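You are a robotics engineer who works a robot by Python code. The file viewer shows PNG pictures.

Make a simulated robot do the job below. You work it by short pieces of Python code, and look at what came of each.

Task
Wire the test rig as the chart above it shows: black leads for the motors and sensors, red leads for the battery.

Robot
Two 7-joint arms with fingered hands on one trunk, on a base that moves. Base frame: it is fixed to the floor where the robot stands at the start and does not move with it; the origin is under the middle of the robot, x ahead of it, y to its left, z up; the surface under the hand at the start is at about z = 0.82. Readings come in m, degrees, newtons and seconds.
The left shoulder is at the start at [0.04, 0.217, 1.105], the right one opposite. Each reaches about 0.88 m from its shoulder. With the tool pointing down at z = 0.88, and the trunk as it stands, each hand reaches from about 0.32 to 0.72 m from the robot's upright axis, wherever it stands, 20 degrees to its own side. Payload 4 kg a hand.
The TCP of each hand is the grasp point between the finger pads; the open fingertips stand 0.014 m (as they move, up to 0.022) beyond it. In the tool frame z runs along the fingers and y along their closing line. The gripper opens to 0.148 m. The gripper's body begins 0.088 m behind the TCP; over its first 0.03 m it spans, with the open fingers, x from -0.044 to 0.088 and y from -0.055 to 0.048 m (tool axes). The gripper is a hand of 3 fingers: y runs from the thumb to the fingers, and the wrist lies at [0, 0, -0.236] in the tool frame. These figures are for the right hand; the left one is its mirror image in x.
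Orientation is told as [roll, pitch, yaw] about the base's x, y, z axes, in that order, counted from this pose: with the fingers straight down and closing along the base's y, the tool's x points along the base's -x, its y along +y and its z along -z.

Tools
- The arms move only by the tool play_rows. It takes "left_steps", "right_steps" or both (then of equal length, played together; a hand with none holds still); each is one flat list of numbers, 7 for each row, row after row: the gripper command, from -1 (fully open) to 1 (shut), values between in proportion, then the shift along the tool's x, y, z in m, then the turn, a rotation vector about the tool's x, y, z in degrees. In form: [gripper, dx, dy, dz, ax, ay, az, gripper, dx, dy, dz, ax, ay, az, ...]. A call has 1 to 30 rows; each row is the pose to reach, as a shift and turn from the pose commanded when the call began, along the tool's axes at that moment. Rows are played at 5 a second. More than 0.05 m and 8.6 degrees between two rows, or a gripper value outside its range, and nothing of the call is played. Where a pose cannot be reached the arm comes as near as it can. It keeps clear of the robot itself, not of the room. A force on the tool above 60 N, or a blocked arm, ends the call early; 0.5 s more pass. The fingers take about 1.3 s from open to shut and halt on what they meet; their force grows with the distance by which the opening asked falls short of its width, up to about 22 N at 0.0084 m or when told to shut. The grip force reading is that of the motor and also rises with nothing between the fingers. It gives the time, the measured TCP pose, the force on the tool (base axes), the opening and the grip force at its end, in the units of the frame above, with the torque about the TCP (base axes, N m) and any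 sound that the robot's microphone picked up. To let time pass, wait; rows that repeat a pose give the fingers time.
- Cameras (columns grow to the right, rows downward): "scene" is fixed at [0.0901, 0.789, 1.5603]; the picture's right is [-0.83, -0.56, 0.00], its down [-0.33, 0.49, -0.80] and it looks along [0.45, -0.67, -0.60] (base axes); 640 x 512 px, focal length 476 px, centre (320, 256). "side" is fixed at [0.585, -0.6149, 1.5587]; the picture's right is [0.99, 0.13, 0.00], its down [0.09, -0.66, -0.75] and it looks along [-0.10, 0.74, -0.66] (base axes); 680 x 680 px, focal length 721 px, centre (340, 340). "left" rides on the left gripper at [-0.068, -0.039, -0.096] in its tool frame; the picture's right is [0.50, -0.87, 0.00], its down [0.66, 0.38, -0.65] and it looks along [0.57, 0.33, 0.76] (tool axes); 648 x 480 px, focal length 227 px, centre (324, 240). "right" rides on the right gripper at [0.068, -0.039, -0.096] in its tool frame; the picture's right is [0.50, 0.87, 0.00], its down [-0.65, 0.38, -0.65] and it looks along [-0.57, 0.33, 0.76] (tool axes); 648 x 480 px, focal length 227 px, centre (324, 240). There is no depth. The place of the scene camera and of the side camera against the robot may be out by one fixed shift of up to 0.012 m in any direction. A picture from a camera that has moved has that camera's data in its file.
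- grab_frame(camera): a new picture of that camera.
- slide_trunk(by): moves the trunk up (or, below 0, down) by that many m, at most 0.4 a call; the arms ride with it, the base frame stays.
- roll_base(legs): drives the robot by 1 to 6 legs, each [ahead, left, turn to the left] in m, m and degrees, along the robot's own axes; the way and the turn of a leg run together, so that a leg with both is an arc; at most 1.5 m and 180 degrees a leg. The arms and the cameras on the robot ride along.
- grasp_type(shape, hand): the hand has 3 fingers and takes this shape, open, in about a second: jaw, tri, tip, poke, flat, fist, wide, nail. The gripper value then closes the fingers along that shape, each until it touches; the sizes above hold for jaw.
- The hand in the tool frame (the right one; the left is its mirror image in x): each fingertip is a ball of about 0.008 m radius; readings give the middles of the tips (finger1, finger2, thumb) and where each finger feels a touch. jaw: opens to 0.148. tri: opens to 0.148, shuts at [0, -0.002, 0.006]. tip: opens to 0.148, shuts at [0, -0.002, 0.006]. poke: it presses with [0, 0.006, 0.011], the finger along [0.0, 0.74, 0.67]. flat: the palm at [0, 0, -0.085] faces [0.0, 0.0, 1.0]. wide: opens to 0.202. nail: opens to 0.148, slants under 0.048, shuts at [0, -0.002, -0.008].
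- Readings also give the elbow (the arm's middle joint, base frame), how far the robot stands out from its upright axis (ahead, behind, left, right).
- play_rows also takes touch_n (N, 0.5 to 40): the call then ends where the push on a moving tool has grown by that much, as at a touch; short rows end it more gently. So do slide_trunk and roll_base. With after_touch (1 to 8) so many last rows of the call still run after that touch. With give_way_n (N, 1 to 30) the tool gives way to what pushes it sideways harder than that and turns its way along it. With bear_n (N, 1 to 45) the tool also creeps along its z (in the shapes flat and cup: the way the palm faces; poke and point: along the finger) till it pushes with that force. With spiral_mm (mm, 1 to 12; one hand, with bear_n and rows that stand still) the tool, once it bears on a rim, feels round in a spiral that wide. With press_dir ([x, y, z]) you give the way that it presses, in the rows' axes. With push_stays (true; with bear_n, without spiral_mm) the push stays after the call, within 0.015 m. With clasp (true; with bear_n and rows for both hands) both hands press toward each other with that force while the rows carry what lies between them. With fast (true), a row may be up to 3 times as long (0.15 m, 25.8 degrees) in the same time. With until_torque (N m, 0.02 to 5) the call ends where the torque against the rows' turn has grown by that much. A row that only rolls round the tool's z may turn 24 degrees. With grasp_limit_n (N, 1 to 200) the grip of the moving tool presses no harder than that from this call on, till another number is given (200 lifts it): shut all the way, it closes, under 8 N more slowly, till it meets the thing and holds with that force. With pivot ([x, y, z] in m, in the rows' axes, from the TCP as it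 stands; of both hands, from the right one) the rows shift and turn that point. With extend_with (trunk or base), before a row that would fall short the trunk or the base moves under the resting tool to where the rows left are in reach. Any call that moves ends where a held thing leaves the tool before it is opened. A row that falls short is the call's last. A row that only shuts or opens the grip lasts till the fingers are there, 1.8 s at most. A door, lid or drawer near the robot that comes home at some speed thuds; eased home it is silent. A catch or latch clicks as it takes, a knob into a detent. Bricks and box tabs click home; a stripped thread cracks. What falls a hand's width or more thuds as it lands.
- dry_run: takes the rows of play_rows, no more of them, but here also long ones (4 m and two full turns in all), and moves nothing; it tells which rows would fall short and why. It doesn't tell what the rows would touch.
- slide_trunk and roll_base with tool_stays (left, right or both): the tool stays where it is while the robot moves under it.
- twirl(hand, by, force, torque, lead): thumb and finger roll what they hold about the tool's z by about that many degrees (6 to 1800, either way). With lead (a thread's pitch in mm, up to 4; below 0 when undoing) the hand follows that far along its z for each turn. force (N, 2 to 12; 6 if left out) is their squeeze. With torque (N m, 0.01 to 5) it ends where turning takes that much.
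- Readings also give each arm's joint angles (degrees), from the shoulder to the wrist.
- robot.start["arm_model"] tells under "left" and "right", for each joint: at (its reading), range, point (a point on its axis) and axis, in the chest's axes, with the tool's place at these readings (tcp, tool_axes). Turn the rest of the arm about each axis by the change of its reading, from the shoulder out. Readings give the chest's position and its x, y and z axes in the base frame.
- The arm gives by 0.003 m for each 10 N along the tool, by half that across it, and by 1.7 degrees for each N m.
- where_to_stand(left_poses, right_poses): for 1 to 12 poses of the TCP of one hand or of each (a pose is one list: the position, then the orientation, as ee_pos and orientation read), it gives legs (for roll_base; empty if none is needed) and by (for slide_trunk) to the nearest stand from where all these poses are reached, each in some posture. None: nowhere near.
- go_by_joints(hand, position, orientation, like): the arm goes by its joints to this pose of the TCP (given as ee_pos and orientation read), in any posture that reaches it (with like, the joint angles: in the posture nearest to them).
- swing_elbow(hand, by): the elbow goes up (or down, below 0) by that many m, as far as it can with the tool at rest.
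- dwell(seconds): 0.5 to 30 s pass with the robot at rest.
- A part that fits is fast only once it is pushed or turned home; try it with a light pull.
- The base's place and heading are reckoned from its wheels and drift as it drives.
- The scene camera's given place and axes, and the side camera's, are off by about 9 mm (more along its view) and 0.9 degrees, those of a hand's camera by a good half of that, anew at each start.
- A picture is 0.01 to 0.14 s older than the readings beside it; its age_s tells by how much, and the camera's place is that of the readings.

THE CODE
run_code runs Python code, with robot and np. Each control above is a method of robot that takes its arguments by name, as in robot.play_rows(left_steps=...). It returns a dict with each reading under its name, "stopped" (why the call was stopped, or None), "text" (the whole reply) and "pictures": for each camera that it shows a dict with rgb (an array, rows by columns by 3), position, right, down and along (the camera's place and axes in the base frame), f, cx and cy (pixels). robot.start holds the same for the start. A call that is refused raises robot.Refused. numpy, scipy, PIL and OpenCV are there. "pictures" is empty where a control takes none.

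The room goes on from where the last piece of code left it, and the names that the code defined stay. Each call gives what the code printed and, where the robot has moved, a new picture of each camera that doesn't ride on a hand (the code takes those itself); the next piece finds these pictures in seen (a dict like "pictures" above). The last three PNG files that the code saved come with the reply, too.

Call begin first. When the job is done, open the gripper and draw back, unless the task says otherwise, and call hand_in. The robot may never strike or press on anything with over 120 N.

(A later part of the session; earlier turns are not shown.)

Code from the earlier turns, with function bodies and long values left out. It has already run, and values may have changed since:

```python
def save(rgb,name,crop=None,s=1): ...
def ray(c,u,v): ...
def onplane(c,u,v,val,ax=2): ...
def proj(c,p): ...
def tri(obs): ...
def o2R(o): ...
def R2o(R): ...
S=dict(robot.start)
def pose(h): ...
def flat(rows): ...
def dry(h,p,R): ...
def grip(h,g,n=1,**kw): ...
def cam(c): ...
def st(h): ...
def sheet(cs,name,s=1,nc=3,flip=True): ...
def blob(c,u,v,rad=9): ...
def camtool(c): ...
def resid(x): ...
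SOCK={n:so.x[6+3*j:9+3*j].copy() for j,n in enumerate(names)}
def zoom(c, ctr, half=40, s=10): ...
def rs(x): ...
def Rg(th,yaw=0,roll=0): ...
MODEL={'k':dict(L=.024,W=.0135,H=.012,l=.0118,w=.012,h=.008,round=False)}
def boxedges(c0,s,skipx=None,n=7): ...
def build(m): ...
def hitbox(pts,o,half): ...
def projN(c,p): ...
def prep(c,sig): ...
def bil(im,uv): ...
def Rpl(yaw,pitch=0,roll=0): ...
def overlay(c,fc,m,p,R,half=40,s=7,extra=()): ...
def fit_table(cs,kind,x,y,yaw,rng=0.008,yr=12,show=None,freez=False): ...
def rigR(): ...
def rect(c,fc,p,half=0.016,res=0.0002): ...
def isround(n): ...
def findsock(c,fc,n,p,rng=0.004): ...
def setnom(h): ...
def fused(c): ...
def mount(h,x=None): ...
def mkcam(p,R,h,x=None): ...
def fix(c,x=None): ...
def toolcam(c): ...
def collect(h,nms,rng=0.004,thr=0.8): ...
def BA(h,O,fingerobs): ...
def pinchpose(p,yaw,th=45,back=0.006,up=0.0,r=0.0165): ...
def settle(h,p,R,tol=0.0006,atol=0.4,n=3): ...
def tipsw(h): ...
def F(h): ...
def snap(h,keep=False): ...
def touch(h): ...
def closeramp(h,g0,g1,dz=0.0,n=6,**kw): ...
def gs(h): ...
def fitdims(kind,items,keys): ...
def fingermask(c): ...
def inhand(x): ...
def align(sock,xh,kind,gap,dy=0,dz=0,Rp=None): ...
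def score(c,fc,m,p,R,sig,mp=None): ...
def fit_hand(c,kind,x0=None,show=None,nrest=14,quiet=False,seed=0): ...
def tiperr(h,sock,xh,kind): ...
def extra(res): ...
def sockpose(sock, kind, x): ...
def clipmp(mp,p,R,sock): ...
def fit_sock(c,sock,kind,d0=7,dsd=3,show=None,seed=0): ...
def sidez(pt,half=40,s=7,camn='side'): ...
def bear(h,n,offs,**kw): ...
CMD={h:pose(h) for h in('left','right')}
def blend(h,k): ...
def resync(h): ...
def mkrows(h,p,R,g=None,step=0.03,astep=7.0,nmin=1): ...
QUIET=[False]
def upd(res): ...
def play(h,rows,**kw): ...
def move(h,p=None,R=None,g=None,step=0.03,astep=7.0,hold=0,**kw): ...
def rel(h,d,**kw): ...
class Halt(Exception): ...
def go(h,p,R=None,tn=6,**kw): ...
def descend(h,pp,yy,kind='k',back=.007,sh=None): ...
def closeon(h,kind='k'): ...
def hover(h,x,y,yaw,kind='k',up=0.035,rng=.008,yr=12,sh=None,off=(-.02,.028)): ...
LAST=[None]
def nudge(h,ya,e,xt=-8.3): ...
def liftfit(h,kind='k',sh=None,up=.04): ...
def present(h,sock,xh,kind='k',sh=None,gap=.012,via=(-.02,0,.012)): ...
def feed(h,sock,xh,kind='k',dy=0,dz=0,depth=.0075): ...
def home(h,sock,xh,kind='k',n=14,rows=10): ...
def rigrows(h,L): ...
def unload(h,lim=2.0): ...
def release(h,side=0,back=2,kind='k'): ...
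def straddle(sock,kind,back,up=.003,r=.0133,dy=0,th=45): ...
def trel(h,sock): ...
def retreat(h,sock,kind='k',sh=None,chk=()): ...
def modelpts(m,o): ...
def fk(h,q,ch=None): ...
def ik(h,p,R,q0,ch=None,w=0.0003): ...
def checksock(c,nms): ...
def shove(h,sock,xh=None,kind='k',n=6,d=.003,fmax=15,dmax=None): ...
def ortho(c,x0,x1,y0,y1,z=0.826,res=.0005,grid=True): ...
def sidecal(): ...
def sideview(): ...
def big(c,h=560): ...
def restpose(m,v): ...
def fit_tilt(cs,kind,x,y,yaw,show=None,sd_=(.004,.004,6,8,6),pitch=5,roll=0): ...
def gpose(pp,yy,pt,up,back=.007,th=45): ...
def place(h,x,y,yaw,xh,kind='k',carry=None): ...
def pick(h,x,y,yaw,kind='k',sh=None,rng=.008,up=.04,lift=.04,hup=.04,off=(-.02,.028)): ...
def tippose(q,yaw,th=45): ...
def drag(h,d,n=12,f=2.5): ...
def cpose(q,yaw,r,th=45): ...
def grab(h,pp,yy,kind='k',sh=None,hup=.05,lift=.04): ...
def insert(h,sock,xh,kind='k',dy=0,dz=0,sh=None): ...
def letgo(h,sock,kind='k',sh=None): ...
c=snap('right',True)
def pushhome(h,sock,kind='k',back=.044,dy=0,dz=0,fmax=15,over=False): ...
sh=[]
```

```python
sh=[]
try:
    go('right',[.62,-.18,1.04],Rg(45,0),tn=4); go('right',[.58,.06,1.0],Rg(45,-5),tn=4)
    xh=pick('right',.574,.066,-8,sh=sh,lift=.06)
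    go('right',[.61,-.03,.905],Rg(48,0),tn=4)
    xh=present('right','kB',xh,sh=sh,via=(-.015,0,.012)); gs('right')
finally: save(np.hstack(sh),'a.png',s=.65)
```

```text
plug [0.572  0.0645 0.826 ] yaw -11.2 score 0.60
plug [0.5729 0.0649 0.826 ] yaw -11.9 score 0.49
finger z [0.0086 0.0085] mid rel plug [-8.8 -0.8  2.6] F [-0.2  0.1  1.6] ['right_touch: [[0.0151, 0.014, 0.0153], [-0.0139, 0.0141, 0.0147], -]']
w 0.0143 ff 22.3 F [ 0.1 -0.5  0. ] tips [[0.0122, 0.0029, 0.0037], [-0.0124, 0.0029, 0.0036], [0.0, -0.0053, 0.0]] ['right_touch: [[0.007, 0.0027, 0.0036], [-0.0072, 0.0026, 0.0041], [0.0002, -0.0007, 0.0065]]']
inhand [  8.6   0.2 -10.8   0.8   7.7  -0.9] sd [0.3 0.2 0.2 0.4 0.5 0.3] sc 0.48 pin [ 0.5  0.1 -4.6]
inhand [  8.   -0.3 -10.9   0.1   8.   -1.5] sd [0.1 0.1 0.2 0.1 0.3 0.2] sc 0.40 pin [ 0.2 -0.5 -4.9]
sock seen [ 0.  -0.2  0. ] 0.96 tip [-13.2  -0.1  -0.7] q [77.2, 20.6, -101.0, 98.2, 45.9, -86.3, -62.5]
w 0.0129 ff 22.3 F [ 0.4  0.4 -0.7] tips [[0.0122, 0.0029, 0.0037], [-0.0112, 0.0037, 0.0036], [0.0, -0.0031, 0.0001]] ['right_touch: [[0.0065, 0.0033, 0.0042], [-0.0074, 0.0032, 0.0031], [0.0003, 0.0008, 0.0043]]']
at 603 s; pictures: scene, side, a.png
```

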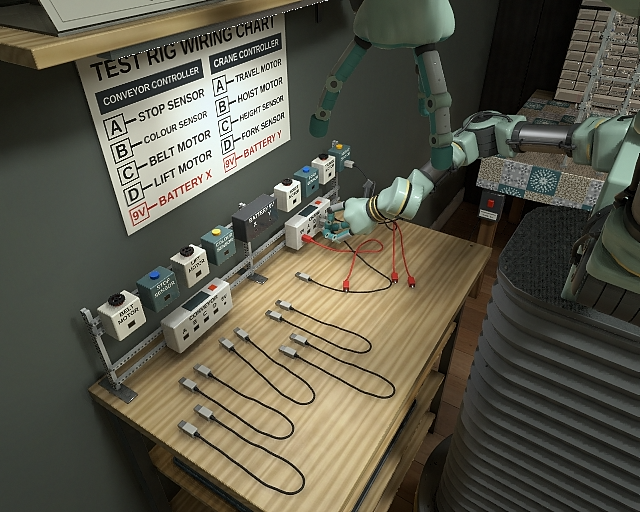

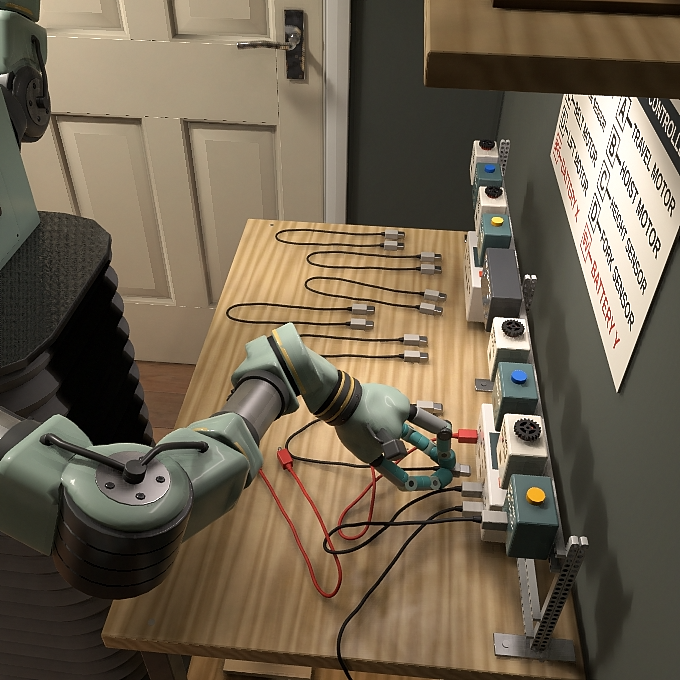

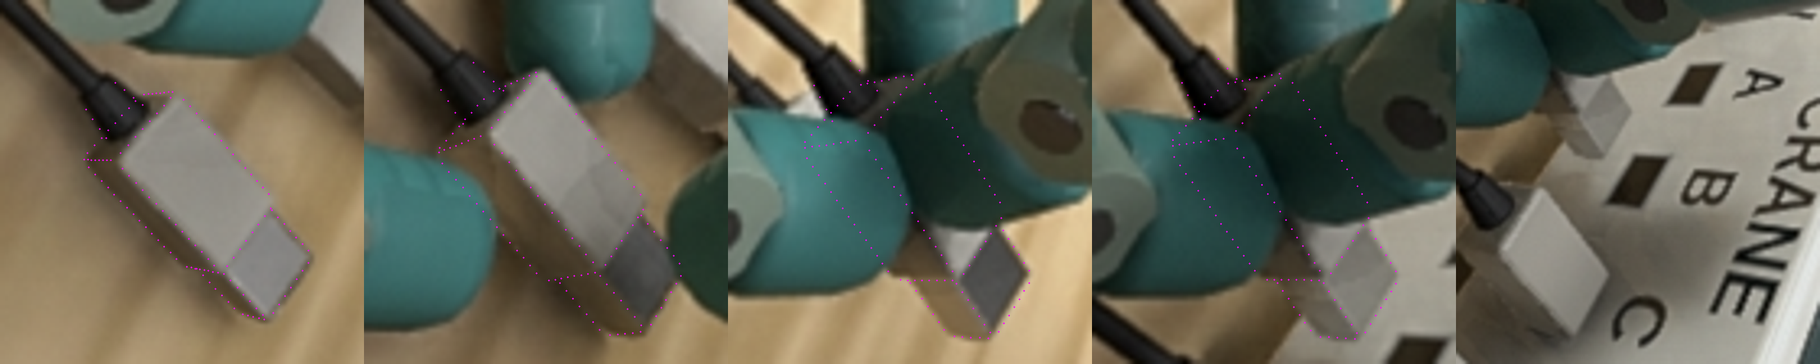

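```python
def insert(h,sock,xh,kind='k',dy=0,dz=0,sh=None,nb=False):
    e=feed(h,sock,xh,kind,dy=dy,dz=dz,depth=.0065 if kind=='k' else .005); ok=False
    lim=4.2 if kind=='k' else 2.5
    if e[0]<lim+1: ok=shove(h,sock,xh,kind,n=2,fmax=6,dmax=5)
    e=tiperr(h,sock,xh,kind)
    if not ok and e[0]>lim and not nb: ok=shove(h,sock,xh,kind,n=4,fmax=14)
    c=snap(h); LAST[0]=c; x=fit_sock(c,sock,kind,d0=min(max(tiperr(h,sock,xh,kind)[0],1),11),dsd=2,show=sh)
    return ok,x
sh=[]
ok,x=insert('right','kB',xh,dy=-.0004,dz=.0005,sh=sh,nb=True); gs('right')
sh.append(zoom(LAST[0],(305,195),40,7)[0]); save(np.hstack(sh),'a.png',s=.8)
```

```text
fed [ 3.  -0.   0.4] F [-0.2  0.4  1.4] stop
  shove [ 4.  -1.1  0.7] [-4.8  1.5  2.1] 0.0124
  shove [ 5.7  0.4 -0.1] [-7.7  0.4  2.2] 0.0124
insock kB [ 5.6  0.2 -0.1 -0.   0.2 -1.2] sd [0.1 0.2 0.1 0.4 0.5 0.6] sc 0.36
w 0.0124 ff 22.1 F [-7.7  0.4  2.2] tips [[0.0122, 0.0032, 0.0045], [-0.0123, 0.0026, 0.0037], [0.0, -0.0031, 0.0001]] ['right_touch: [[0.0106, 0.0038, 0.0038], [-0.0073, 0.0023, 0.0046], [0.0007, 0.0007, 0.0048]]']
at 610 s; pictures: scene, side, a.png
```

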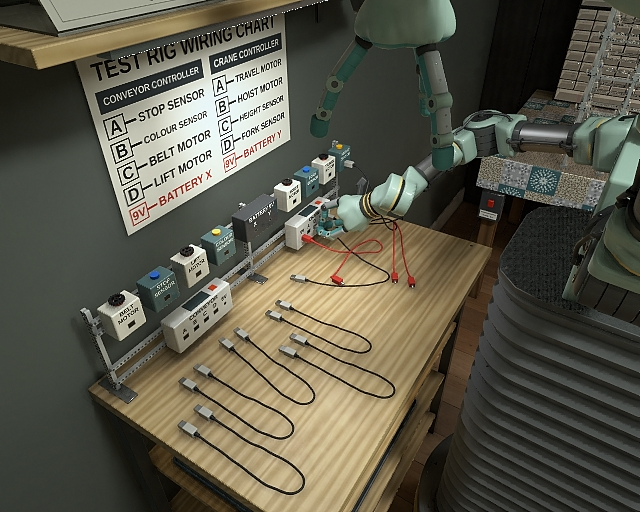

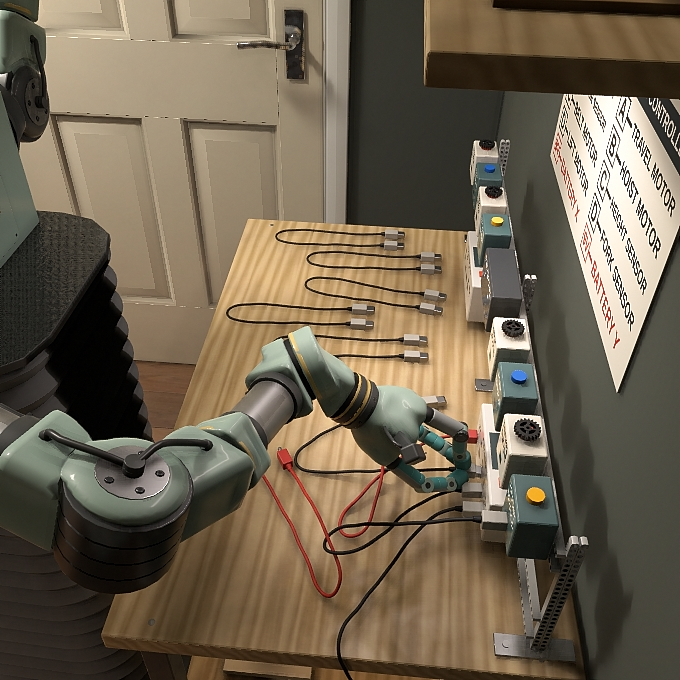

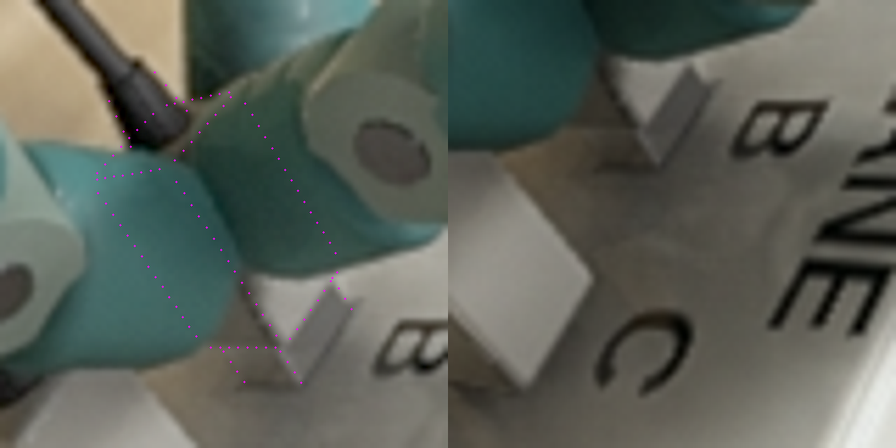

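```python
def unload(h,lim=2.2,keep=1.0):
    for i in range(4):
        f=rigR().T@F(h); f[0]+=keep
        if np.linalg.norm(f)<lim: break
        rel(h,rigR()@(np.clip(f*.0004,-.005,.005)),step=.002,hold=1)
    print('unloaded F',F(h))
def release(h,side=0):
    g=float(min(.74,1-(S[h+'_width']+.006)/.074)); QUIET[0]=True
    tgt=CMD[h][0]+rigR()@np.array([-8,side*2,6])*.001; R=CMD[h][1]
    res=play(h,rigrows(h,[(g,(0,0,0)),(g,(-1,side*1,2)),(g,(-3,side*2,4)),(g,(-6,side*2,6)),(g,(-8,side*2,6))]))
    if res.get('stopped'): move(h,tgt,R,g=g,step=.003,hold=1)
    QUIET[0]=False; gs(h)
def finish(h,sock,kind='k',side=0,sh=None,snapped=False):
    unload(h); release(h,side)
    if not snapped:
        p,R=straddle(sock,kind,.044,up=.008,r=.0105); go(h,p,R,step=.004,hold=1,tn=5,g=.7)
        c=snap(h); x=fit_sock(c,sock,kind,d0=5,dsd=2,show=sh)
        if x[0]<2.5: raise Halt('too shallow')
    ok=pushhome(h,sock,kind,back=.039 if snapped else .044,fmax=7 if snapped else 15)
    if ok and F(h)[0]>-6: shove(h,sock,None,n=1,d=.002)
    x=retreat(h,sock,kind,sh=sh)
    return ok or snapped,x
sh=[]
try: ok,x=finish('right','kB',side=1,sh=sh)
finally: save(np.hstack(sh),'a.png',s=.8)
go('right',[.60,.12,1.0],Rg(40,0),tn=4,hold=1); save(ortho(sideview(),.3,.72,-.32,.3),'b.png',s=.7)
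```

```text
unloaded F [-1.8  1.2  0.2]
w 0.0192 ff 0.1 F [ 0.4 -0.4 -0.1] tips [[0.016, 0.0091, 0.0059], [-0.0157, 0.0088, 0.006], [-0.0004, -0.0177, 0.0067]] []
insock kB [ 5.7  0.  -0.3  1.1 -2.8 -2.9] sd [0.2 0.1 0.1 0.1 0.9 0.8] sc 0.57
straddle [[-43.3, -8.3, 2.1], [-43.6, 9.4, 2.3], [-30.6, -0.6, 14.3]] [-0.3  0.  -0.1]
  shove [-39.    0.6   2. ] [-1.2  0.4  1.1] 0.0064
  shove [-36.8  -1.8   1.8] [-1.7 -0.6  0.9] 0.006
  shove [-35.8   0.9   1. ] [-6.6  0.   1.5] 0.007
  shove [-34.6  -0.5   0.8] [-9.6 -1.2  1.1] 0.006
>> heard: snap
  shove [-28.3   0.5   2.6] [-8.2 -0.3  1.6] 0.0061
insock kB [11.4  0.4 -0.  -0.7 -0.7  0.5] sd [0. 0. 0. 0. 0. 0.] sc 0.61
at 639 s; pictures: scene, side, a.png, b.png
```

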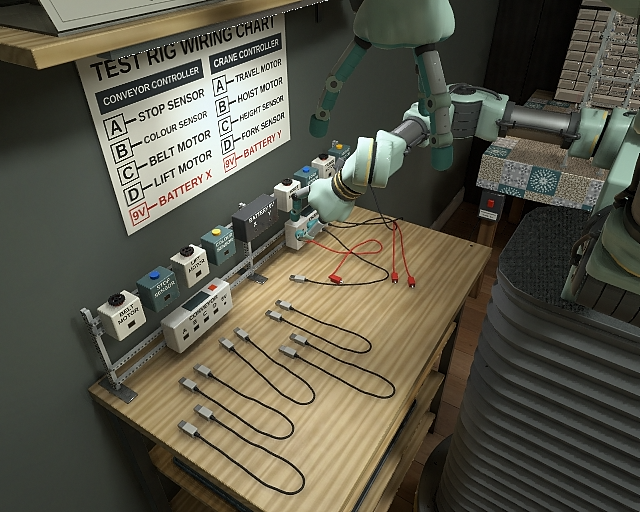

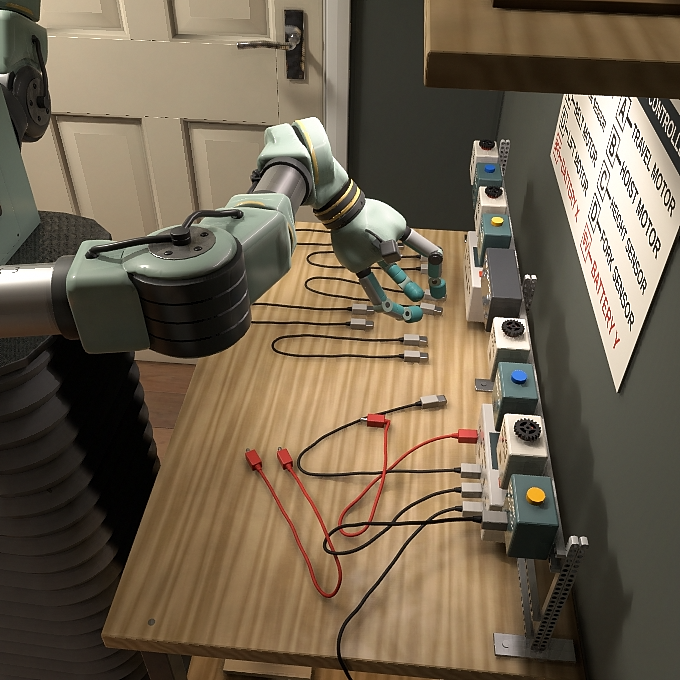

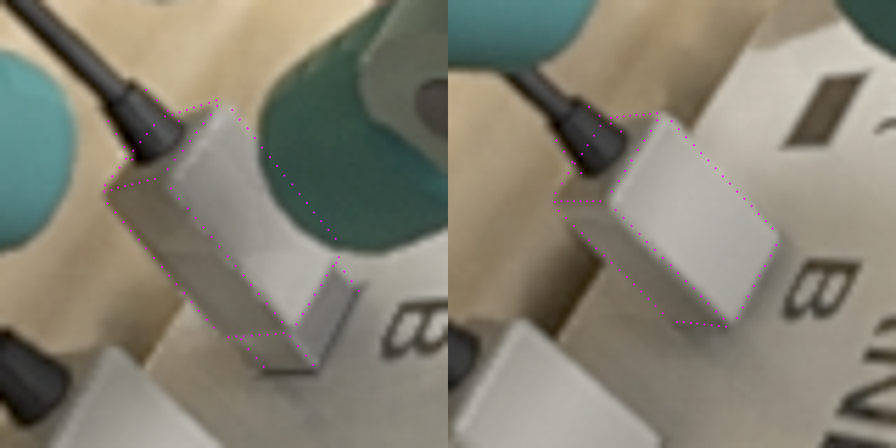

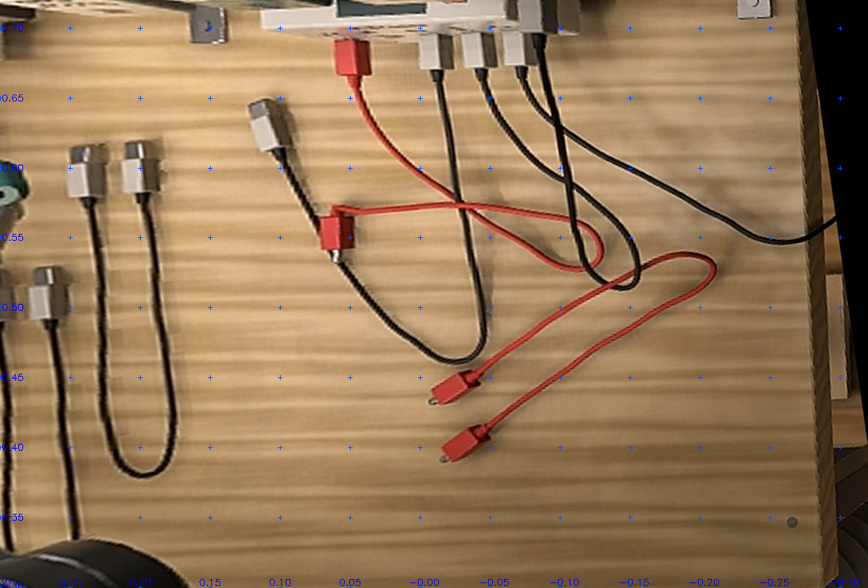

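```python
sh=[]
try:
    xh=pick('right',.598,.2,3,sh=sh,lift=.07,off=(-.035,.012))
    go('right',[.57,.08,.94],Rg(48,0),tn=4); go('right',[.60,-.02,.92],Rg(50,0),tn=4)
    xh=present('right','kA',xh,sh=sh,via=(-.015,0,.015)); gs('right')
finally: save(np.hstack(sh),'a.png',s=.65)
```

```text
plug [0.6003 0.1958 0.826 ] yaw 4.4 score 0.73
plug [0.6006 0.1962 0.826 ] yaw 3.5 score 0.52
finger z [0.0085 0.01  ] mid rel plug [-9.5  0.1  3.3] F [0.5 0.7 1.2] ['right_touch: [[0.0153, 0.0136, 0.0156], -, -]']
w 0.0191 ff 22.4 F [ 0.1 -0.1  0.3] tips [[0.0112, 0.0019, 0.0025], [-0.0119, 0.0025, 0.0035], [0.0007, -0.005, 0.0001]] ['right_touch: [[0.007, 0.0024, 0.0029], [-0.0077, 0.003, 0.0031], [0.0007, -0.0026, 0.0051]]']
inhand [ 5.4 -0.3 -8.  -1.   4.1 -0.9] sd [0.2 0.1 0.1 0.9 0.6 0.2] sc 0.43 pin [ 0.2  0.  -4.6]
inhand [ 6.1  0.2 -9.   1.3  3.2 -1. ] sd [0.5 0.4 0.5 1.  0.2 0.2] sc 0.34 pin [-0.8  0.3 -4.5]
sock seen [-0.   0.2 -0.2] 0.95 tip [-12.1   0.4  -0.5] q [81.3, 16.2, -104.6, 93.9, 51.8, -82.3, -61.1]
w 0.0187 ff 21.9 F [ 0.8 -0.6  0.7] tips [[0.011, 0.0038, 0.0023], [-0.0115, 0.0037, 0.0028], [-0.0002, -0.0081, 0.0005]] ['right_touch: [[0.007, 0.0032, 0.0029], [-0.0064, 0.0042, 0.0038], [0.0004, -0.0032, 0.0047]]']
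at 674 s; pictures: scene, side, a.png
```

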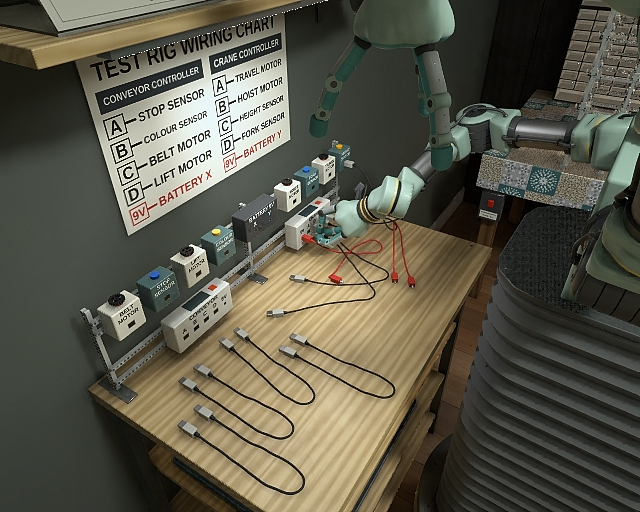

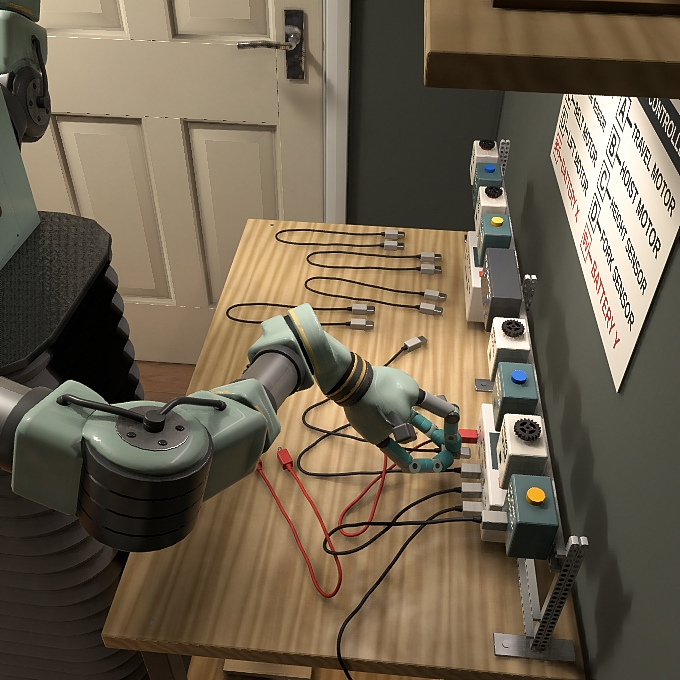

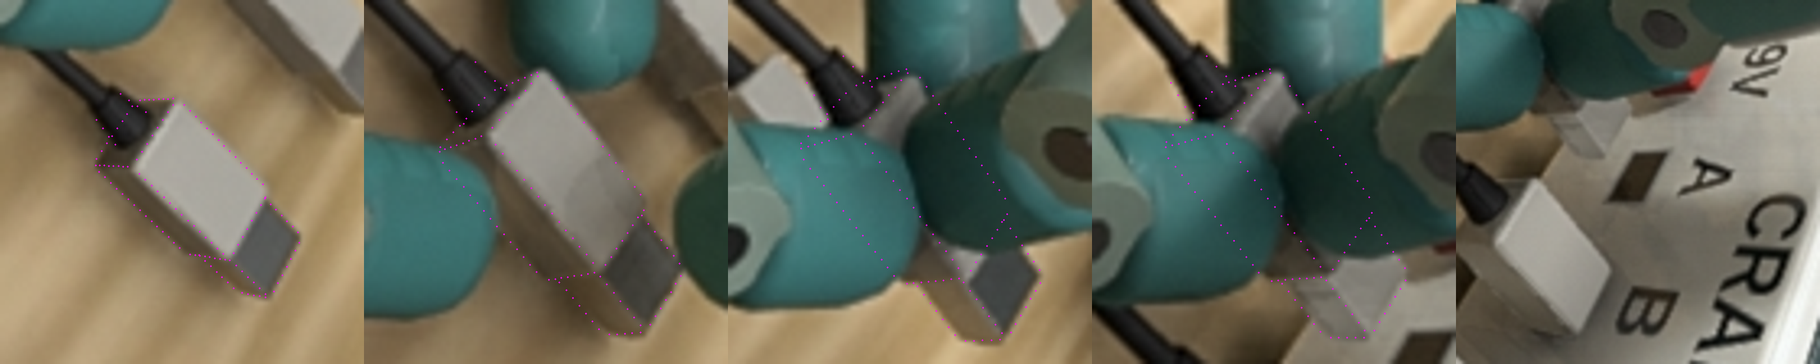

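```python
sh=[]
ok,x=insert('right','kA',xh,dy=-.0003,dz=.0004,sh=sh,nb=True); gs('right'); print(S['right_torque'])
sh.append(zoom(LAST[0],(305,195),40,7)[0]); save(np.hstack(sh),'a.png',s=.8)
```

```text
fed [3.3 0.6 1.6] F [-2.7 -1.4  0.5] stop
  shove [3.7 0.8 1.8] [-5.1 -1.8  2. ] 0.0172
  shove [5.4 0.3 2.6] [-7.9 -2.   1.5] 0.0173
insock kA [ 4.8  0.  -0.   1.7  3.  -3.8] sd [0.2 0.1 0.2 0.4 1.  1. ] sc 0.33
w 0.0173 ff 22.0 F [-7.9 -2.   1.5] tips [[0.0114, 0.003, 0.003], [-0.0122, 0.0016, 0.0029], [-0.0004, -0.005, 0.0]] ['right_touch: [[0.0078, 0.0036, 0.0028], [-0.0084, 0.0028, 0.0036], [-0.0024, -0.002, 0.0049]]']
[0.03, -0.01, -0.04]
at 679 s; pictures: scene, side, a.png
```

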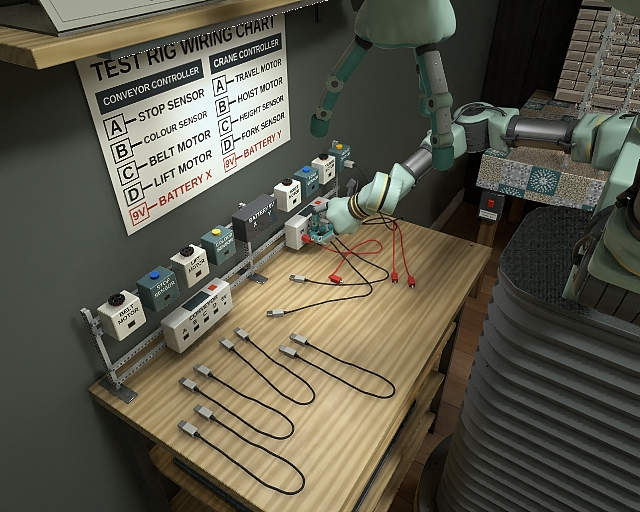

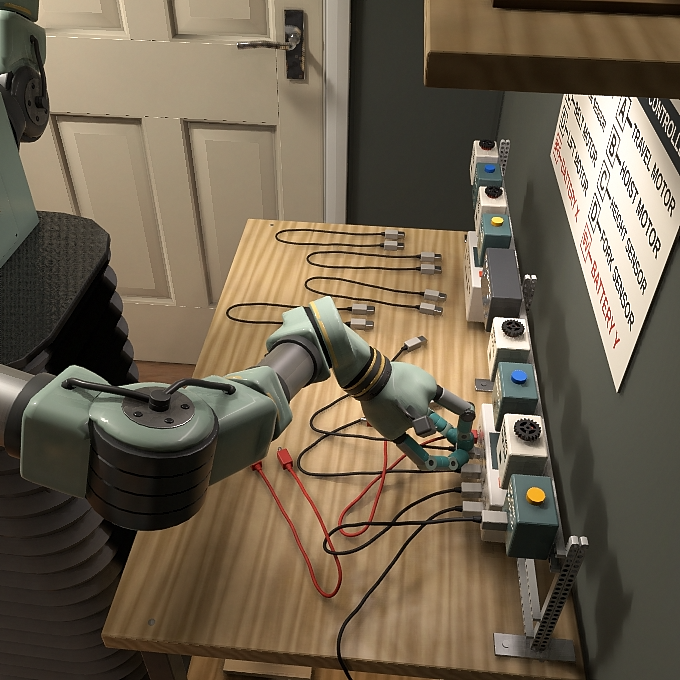

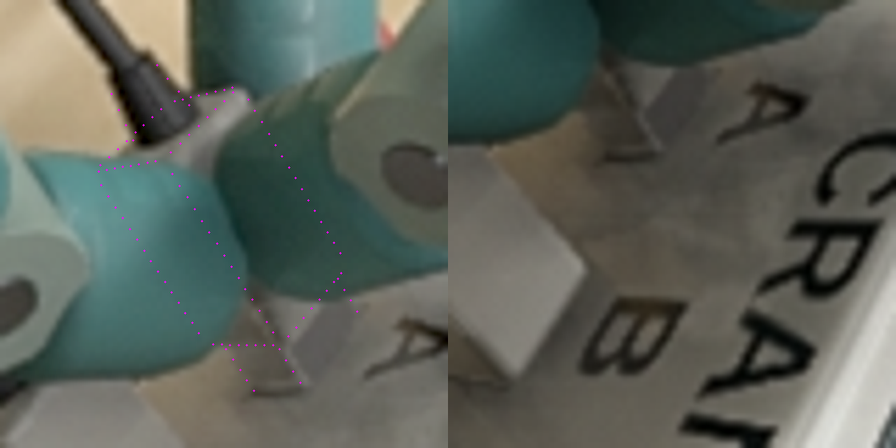

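```python
sh=[]
try:
    ok,x=finish('right','kA',side=0,sh=sh)
    if ok:
        pushhome('right','k9','r',back=.040,over=True,fmax=7); retreat('right','k9','r',sh=sh)
finally: save(np.hstack(sh),'a.png',s=.8)
go('right',[.60,.15,1.0],Rg(40,0),tn=4,hold=1); save(ortho(sideview(),.3,.72,-.32,.3),'b.png',s=.7)
```

```text
unloaded F [-1.9  0.3  0.1]
w 0.0227 ff 0.0 F [ 1.3  0.6 -1.1] tips [[0.0148, 0.006, 0.0037], [-0.0158, 0.0063, 0.0036], [-0.0001, -0.0125, 0.0029]] []
insock kA [ 5.   0.2  0.   1.7  0.4 -4.5] sd [0.1 0.1 0.1 0.3 0.4 0.3] sc 0.55
straddle [[-40.5, -10.7, 4.2], [-40.5, 9.1, 3.8], [-29.3, -0.4, 15.3]] [-0.5 -0.3  0.1]
  shove [-38.1  -0.2   3.8] [-0.2  0.1  0.5] 0.0065
  shove [-36.6  -0.2   3.6] [-2.   0.5  0.7] 0.0059
  shove [-35.    0.7   2. ] [-6.1 -0.2  1.1] 0.0058
  shove [-34.2   1.9   3.8] [-9.3  0.9  1.1] 0.006
  shove [-33.4   2.6   2.8] [-11.7   0.3   2.7] 0.0061
>> heard: snap
  shove [-29.    1.2   4.5] [-11.4  -0.6   2.2] 0.0061
insock kA [11.   0.8  0.2 -1.6  0.1 -0.5] sd [0.1 0.  0.1 0.1 0.3 0.1] sc 0.64
straddle [[-36.5, -11.9, 4.0], [-36.5, 7.6, 3.6], [-25.2, -0.8, 15.4]] [-0.3 -0.1  1. ]
  shove [-33.6   1.8   3.5] [-0.4 -0.6 -0.4] 0.0051
  shove [-31.8   0.8   1.4] [-0.5 -0.1  0.6] 0.0051
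  shove [-30.4   1.4   1.7] [-4.6 -0.8  0.9] 0.0056
  shove [-29.    2.9   3.2] [-8.9 -2.   1.5] 0.0052
insock k9 [ 9.6  0.2 -0.2  1.2  0.6 -0.8] sd [0.1 0.  0.  0.1 0.2 0.1] sc 0.77
at 723 s; pictures: scene, side, a.png, b.png
```

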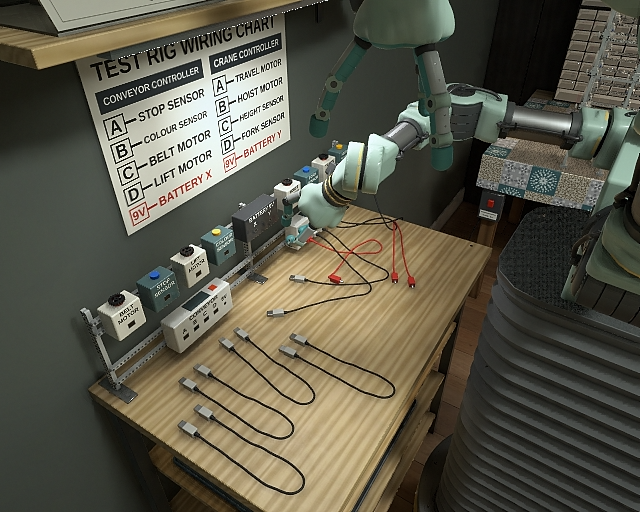

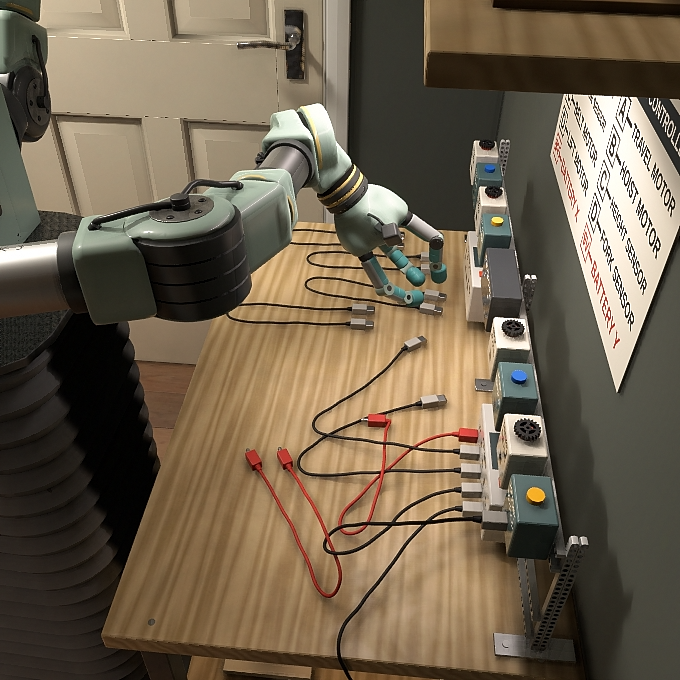

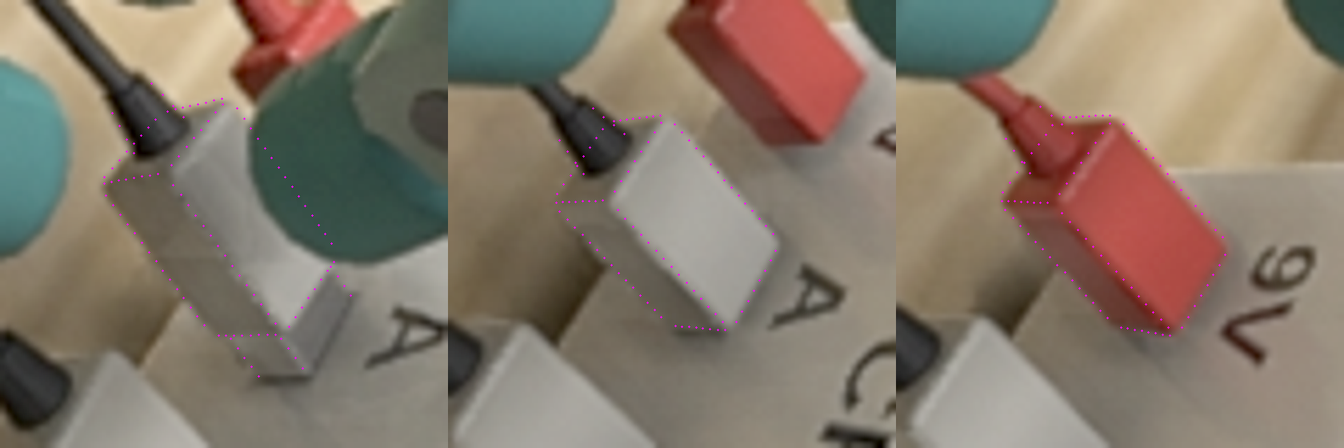

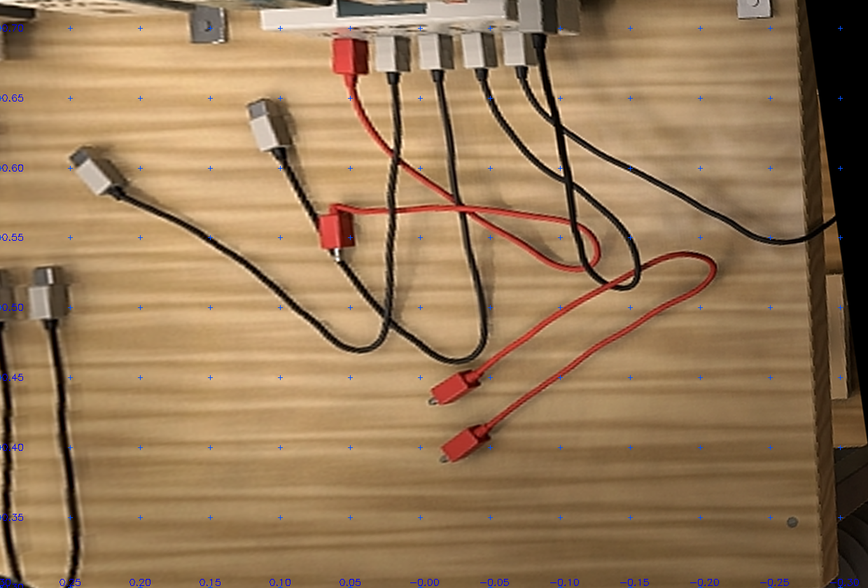

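```python
sh=[]
try:
    p,R=pinchpose([.57,.19,0],48,up=.08); print(dry('right',p,R)); go('right',p,R,tn=4)
    xh=pick('right',.597,.232,48,sh=sh,lift=.07,off=(-.03,.02))
    go('right',[.56,.15,1.0],Rg(48,20),tn=4); go('right',[.58,0,1.04],Rg(50,0),tn=4); go('right',[.61,-.12,1.02],Rg(50,0),tn=4)
    c=snap('right'); xh=fit_hand(c,'k',xh)
    xh=present('right','travel',xh,sh=sh,via=(-.015,0,.003)); gs('right')
finally: save(np.hstack(sh),'a.png',s=.65)
```

```text
every row is in reach
right fingertips at the last pose, as now bent (base frame): [[0.579, 0.172, 0.907], [0.552, 0.196, 0.907], [0.58, 0.2, 0.929]]
plug [0.5993 0.2236 0.826 ] yaw 41.1 score 0.70
plug [0.599  0.2236 0.826 ] yaw 40.6 score 0.59
finger z [0.0085 0.0086] mid rel plug [-7.5  0.2  2.5] F [ 0.6 -0.2  1. ] ['right_touch: [[0.0145, 0.0131, 0.0154], [-0.0144, 0.0135, 0.0139], -]']
w 0.0198 ff 21.7 F [-0.6  0.  -0.4] tips [[0.0117, 0.003, 0.0021], [-0.0115, 0.0023, 0.0018], [-0.0001, -0.0059, -0.0001]] ['right_touch: [[0.0072, 0.0028, 0.0017], [-0.0075, 0.0019, 0.0027], [-0.001, -0.0027, 0.0054]]']
inhand [ 6.9 -0.1 -9.   0.4  5.5 -0.6] sd [0.1 0.1 0.1 0.1 0.1 0. ] sc 0.42 pin [-0.4 -0.3 -4.2]
inhand [  7.    0.2 -10.5   3.    3.2  -0.8] sd [0.1 0.1 0.4 0.5 0.6 0.6] sc 0.41 pin [-0.9  0.2 -4.8]
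inhand [  6.8   0.2 -10.3   2.5   5.5  -1.3] sd [0.1 0.1 0.2 0.2 0.3 0.2] sc 0.43 pin [-0.9  0.2 -4.8]
sock seen [ 0.  -0.8 -0.6] 0.96 tip [-11.5  -0.2  -1.6] q [89.1, 31.5, -94.1, 105.4, 66.5, -89.8, -75.5]
w 0.0192 ff 22.0 F [ 0.3 -0.3  0.2] tips [[0.0114, 0.0045, 0.0026], [-0.0118, 0.0036, 0.0029], [0.0005, -0.0081, 0.0013]] ['right_touch: [[0.0073, 0.0039, 0.0032], [-0.0074, 0.0035, 0.003], [-0.0003, -0.0021, 0.0054]]']
at 765 s; pictures: scene, side, a.png
```

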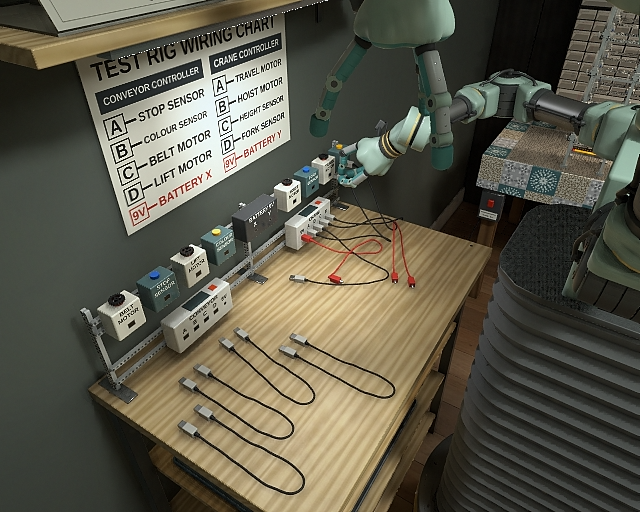

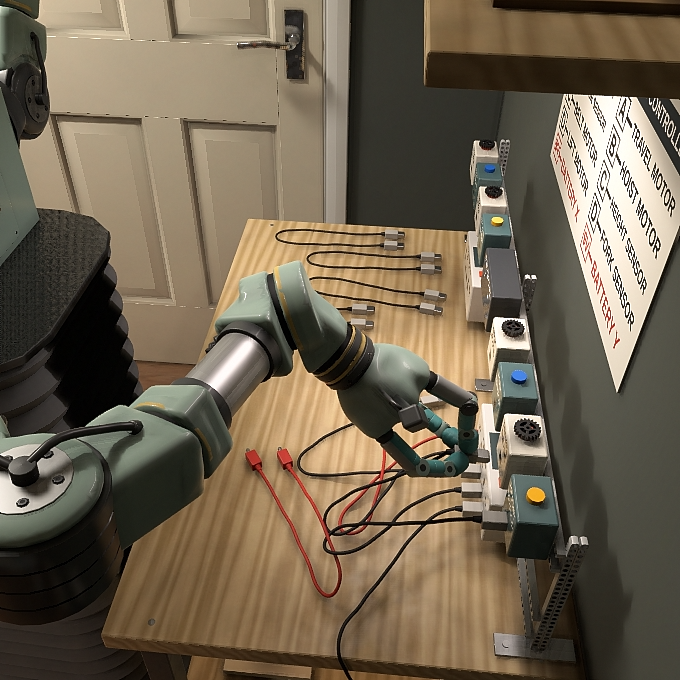

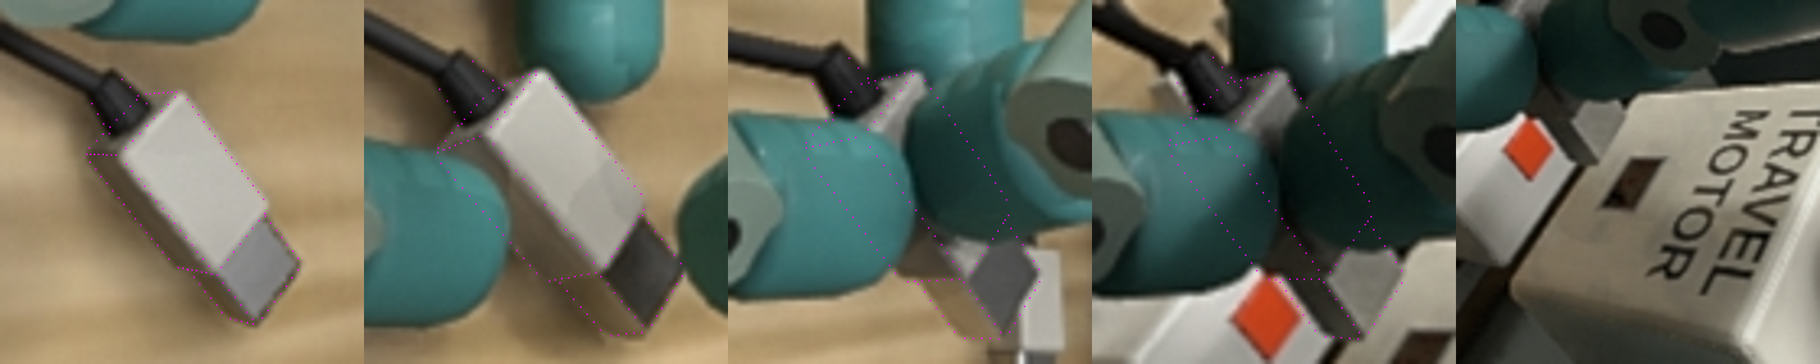

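```python
def release(h,side=0,snapped=False):
    g=float(min(.74,1-(S[h+'_width']+.006)/.074)); QUIET[0]=True
    tgt=CMD[h][0]+rigR()@np.array([-9,side*2,6])*.001; R=CMD[h][1]
    L=[(g,(-1,0,0)),(g,(-4,side*1,2)),(g,(-7,side*2,4)),(g,(-9,side*2,6)),(g,(-9,side*2,6))] if snapped else [(g,(0,0,0)),(g,(-1,side*1,2)),(g,(-3,side*2,4)),(g,(-6,side*2,6)),(g,(-9,side*2,6))]
    res=play(h,rigrows(h,L))
    if res.get('stopped'): move(h,tgt,R,g=g,step=.003,hold=1)
    QUIET[0]=False; gs(h)
def finish(h,sock,kind='k',side=0,sh=None,snapped=False):
    unload(h); release(h,side,snapped)
    if not snapped:
        p,R=straddle(sock,kind,.044,up=.008,r=.0105); go(h,p,R,step=.004,hold=1,tn=5,g=.65)
        c=snap(h); x=fit_sock(c,sock,kind,d0=5,dsd=2,show=sh)
        if x[0]<2.5: raise Halt('too shallow')
    else:
        p,R=straddle(sock,kind,.039,up=.008,r=.0105); go(h,p,R,step=.004,tn=5,g=.62)
    ok=pushhome(h,sock,kind,back=.039 if snapped else .044,fmax=6 if snapped else 15)
    if ok and F(h)[0]>-6: shove(h,sock,None,n=1,d=.002)
    x=retreat(h,sock,kind,sh=sh)
    return ok or snapped,x
sh=[]
try:
    ok,x=insert('right','travel',xh,dy=-.0005,dz=.0002,sh=sh)
    if ok or x[0]>4: ok,x=finish('right','travel',sh=sh,snapped=ok)
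finally: save(np.hstack(sh),'a.png',s=.7)
```

```text
fed [3.6 1.3 0.1] F [-2.4  0.8  0.3] stop
  shove [ 4.  -0.8  1.6] [-4.7  0.3 -0.2] 0.0194
  shove [6.  0.4 0.6] [-6.7  0.7 -0.9] 0.0194
  shove [7.3 0.8 0.8] [-11.6   0.    0.3] 0.0194
  shove [9.5 1.  0.2] [-12.1   0.5   1. ] 0.019
>> heard: snap
  shove [14.7  0.7  0.4] [-11.1  -0.2  -0.2] 0.019
insock travel [12.  -0.8 -0.4  2.2  0.2 -3.8] sd [0.1 0.1 0.1 0.5 0.3 0.4] sc 0.36
unloaded F [-1.1  0.7 -0.9]
w 0.0248 ff 0.0 F [-0.6 -0.1 -0.1] tips [[0.0172, 0.0083, 0.0053], [-0.0172, 0.0091, 0.0051], [0.0003, -0.0184, 0.0051]] []
straddle [[-35.8, -10.7, 3.8], [-35.8, 8.1, 3.7], [-24.9, -0.2, 14.7]] [-0.2  0.  -0.1]
  shove [-32.4  -0.2   2. ] [ 0.5  0.6 -0.7] 0.0063
  shove [-31.3  -0.7   3.6] [-0.9  0.2 -0.1] 0.0071
  shove [-29.1   1.2   3.2] [-5.3  0.6 -0.6] 0.0064
  shove [-28.4  -1.2   3.6] [-10.   -0.4  -0.2] 0.0069
insock travel [11.7  0.  -0.1 -2.1  1.5  1.3] sd [0.1 0.  0.1 0.1 0.5 0.3] sc 0.75
at 793 s; pictures: scene, side, a.png
```

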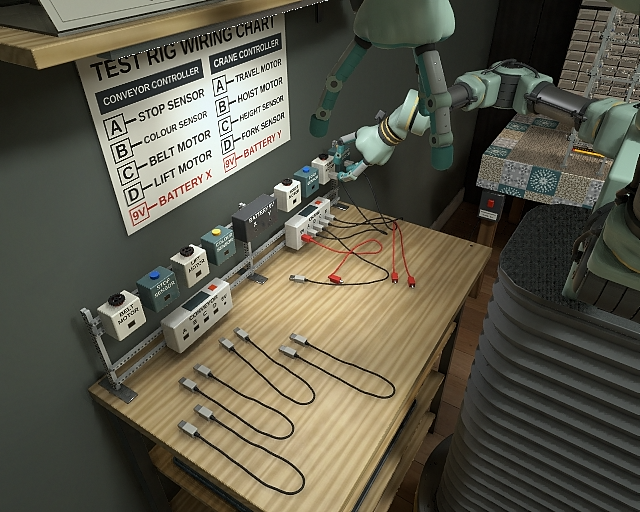

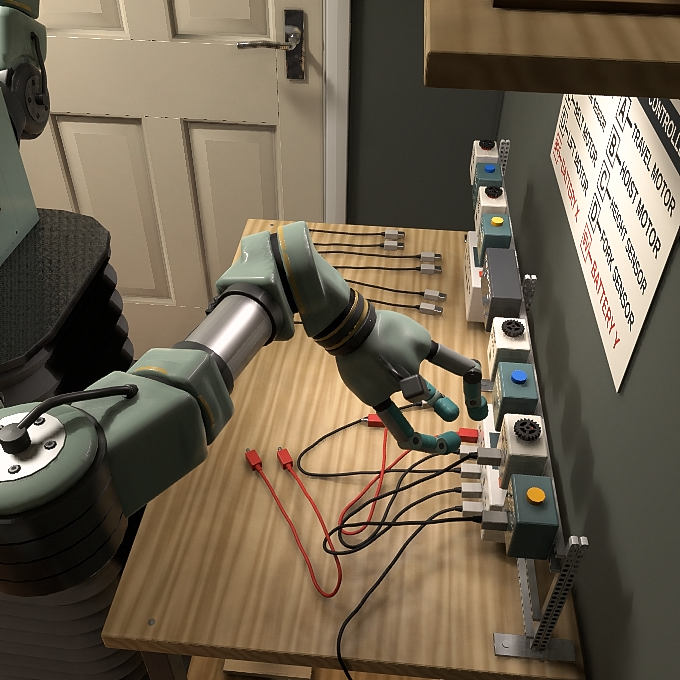

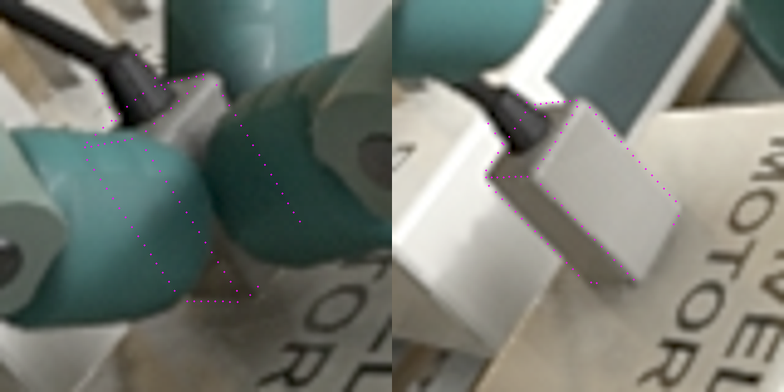

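```python
go('right',[.60,-.12,1.07],Rg(45,0),tn=4)
p,R=[.52,-.30,1.03],Rg(20,-60); print(dry('right',p,R)); move('right',p,R,step=.025)
p,R=[.53,-.37,.90],Rg(-20,-90); print(dry('right',p,R)); go('right',p,R,hold=2); st('right'); v1=snap('right')
save(v1['rgb'][::-1,::-1],'a.png',s=1.8)
```

```text
every row is in reach
right fingertips at the last pose, as now bent (base frame): [[0.498, -0.301, 1.02], [0.53, -0.284, 1.019], [0.529, -0.319, 1.03]]
every row is in reach
right fingertips at the last pose, as now bent (base frame): [[0.511, -0.357, 0.898], [0.547, -0.357, 0.897], [0.529, -0.387, 0.886]]
right p [0.5286, -0.3706, 0.9011] o [20.4, 0.0, 0.0] F [0.3, 0.2, -0.2] w 0.0264 ff 0.0 q [87.8, 58.6, -97.7, 77.6, 136.6, -88.2, -49.5] el [0.2571, -0.5122, 1.1714]
at 806 s; pictures: scene, side, a.png
```

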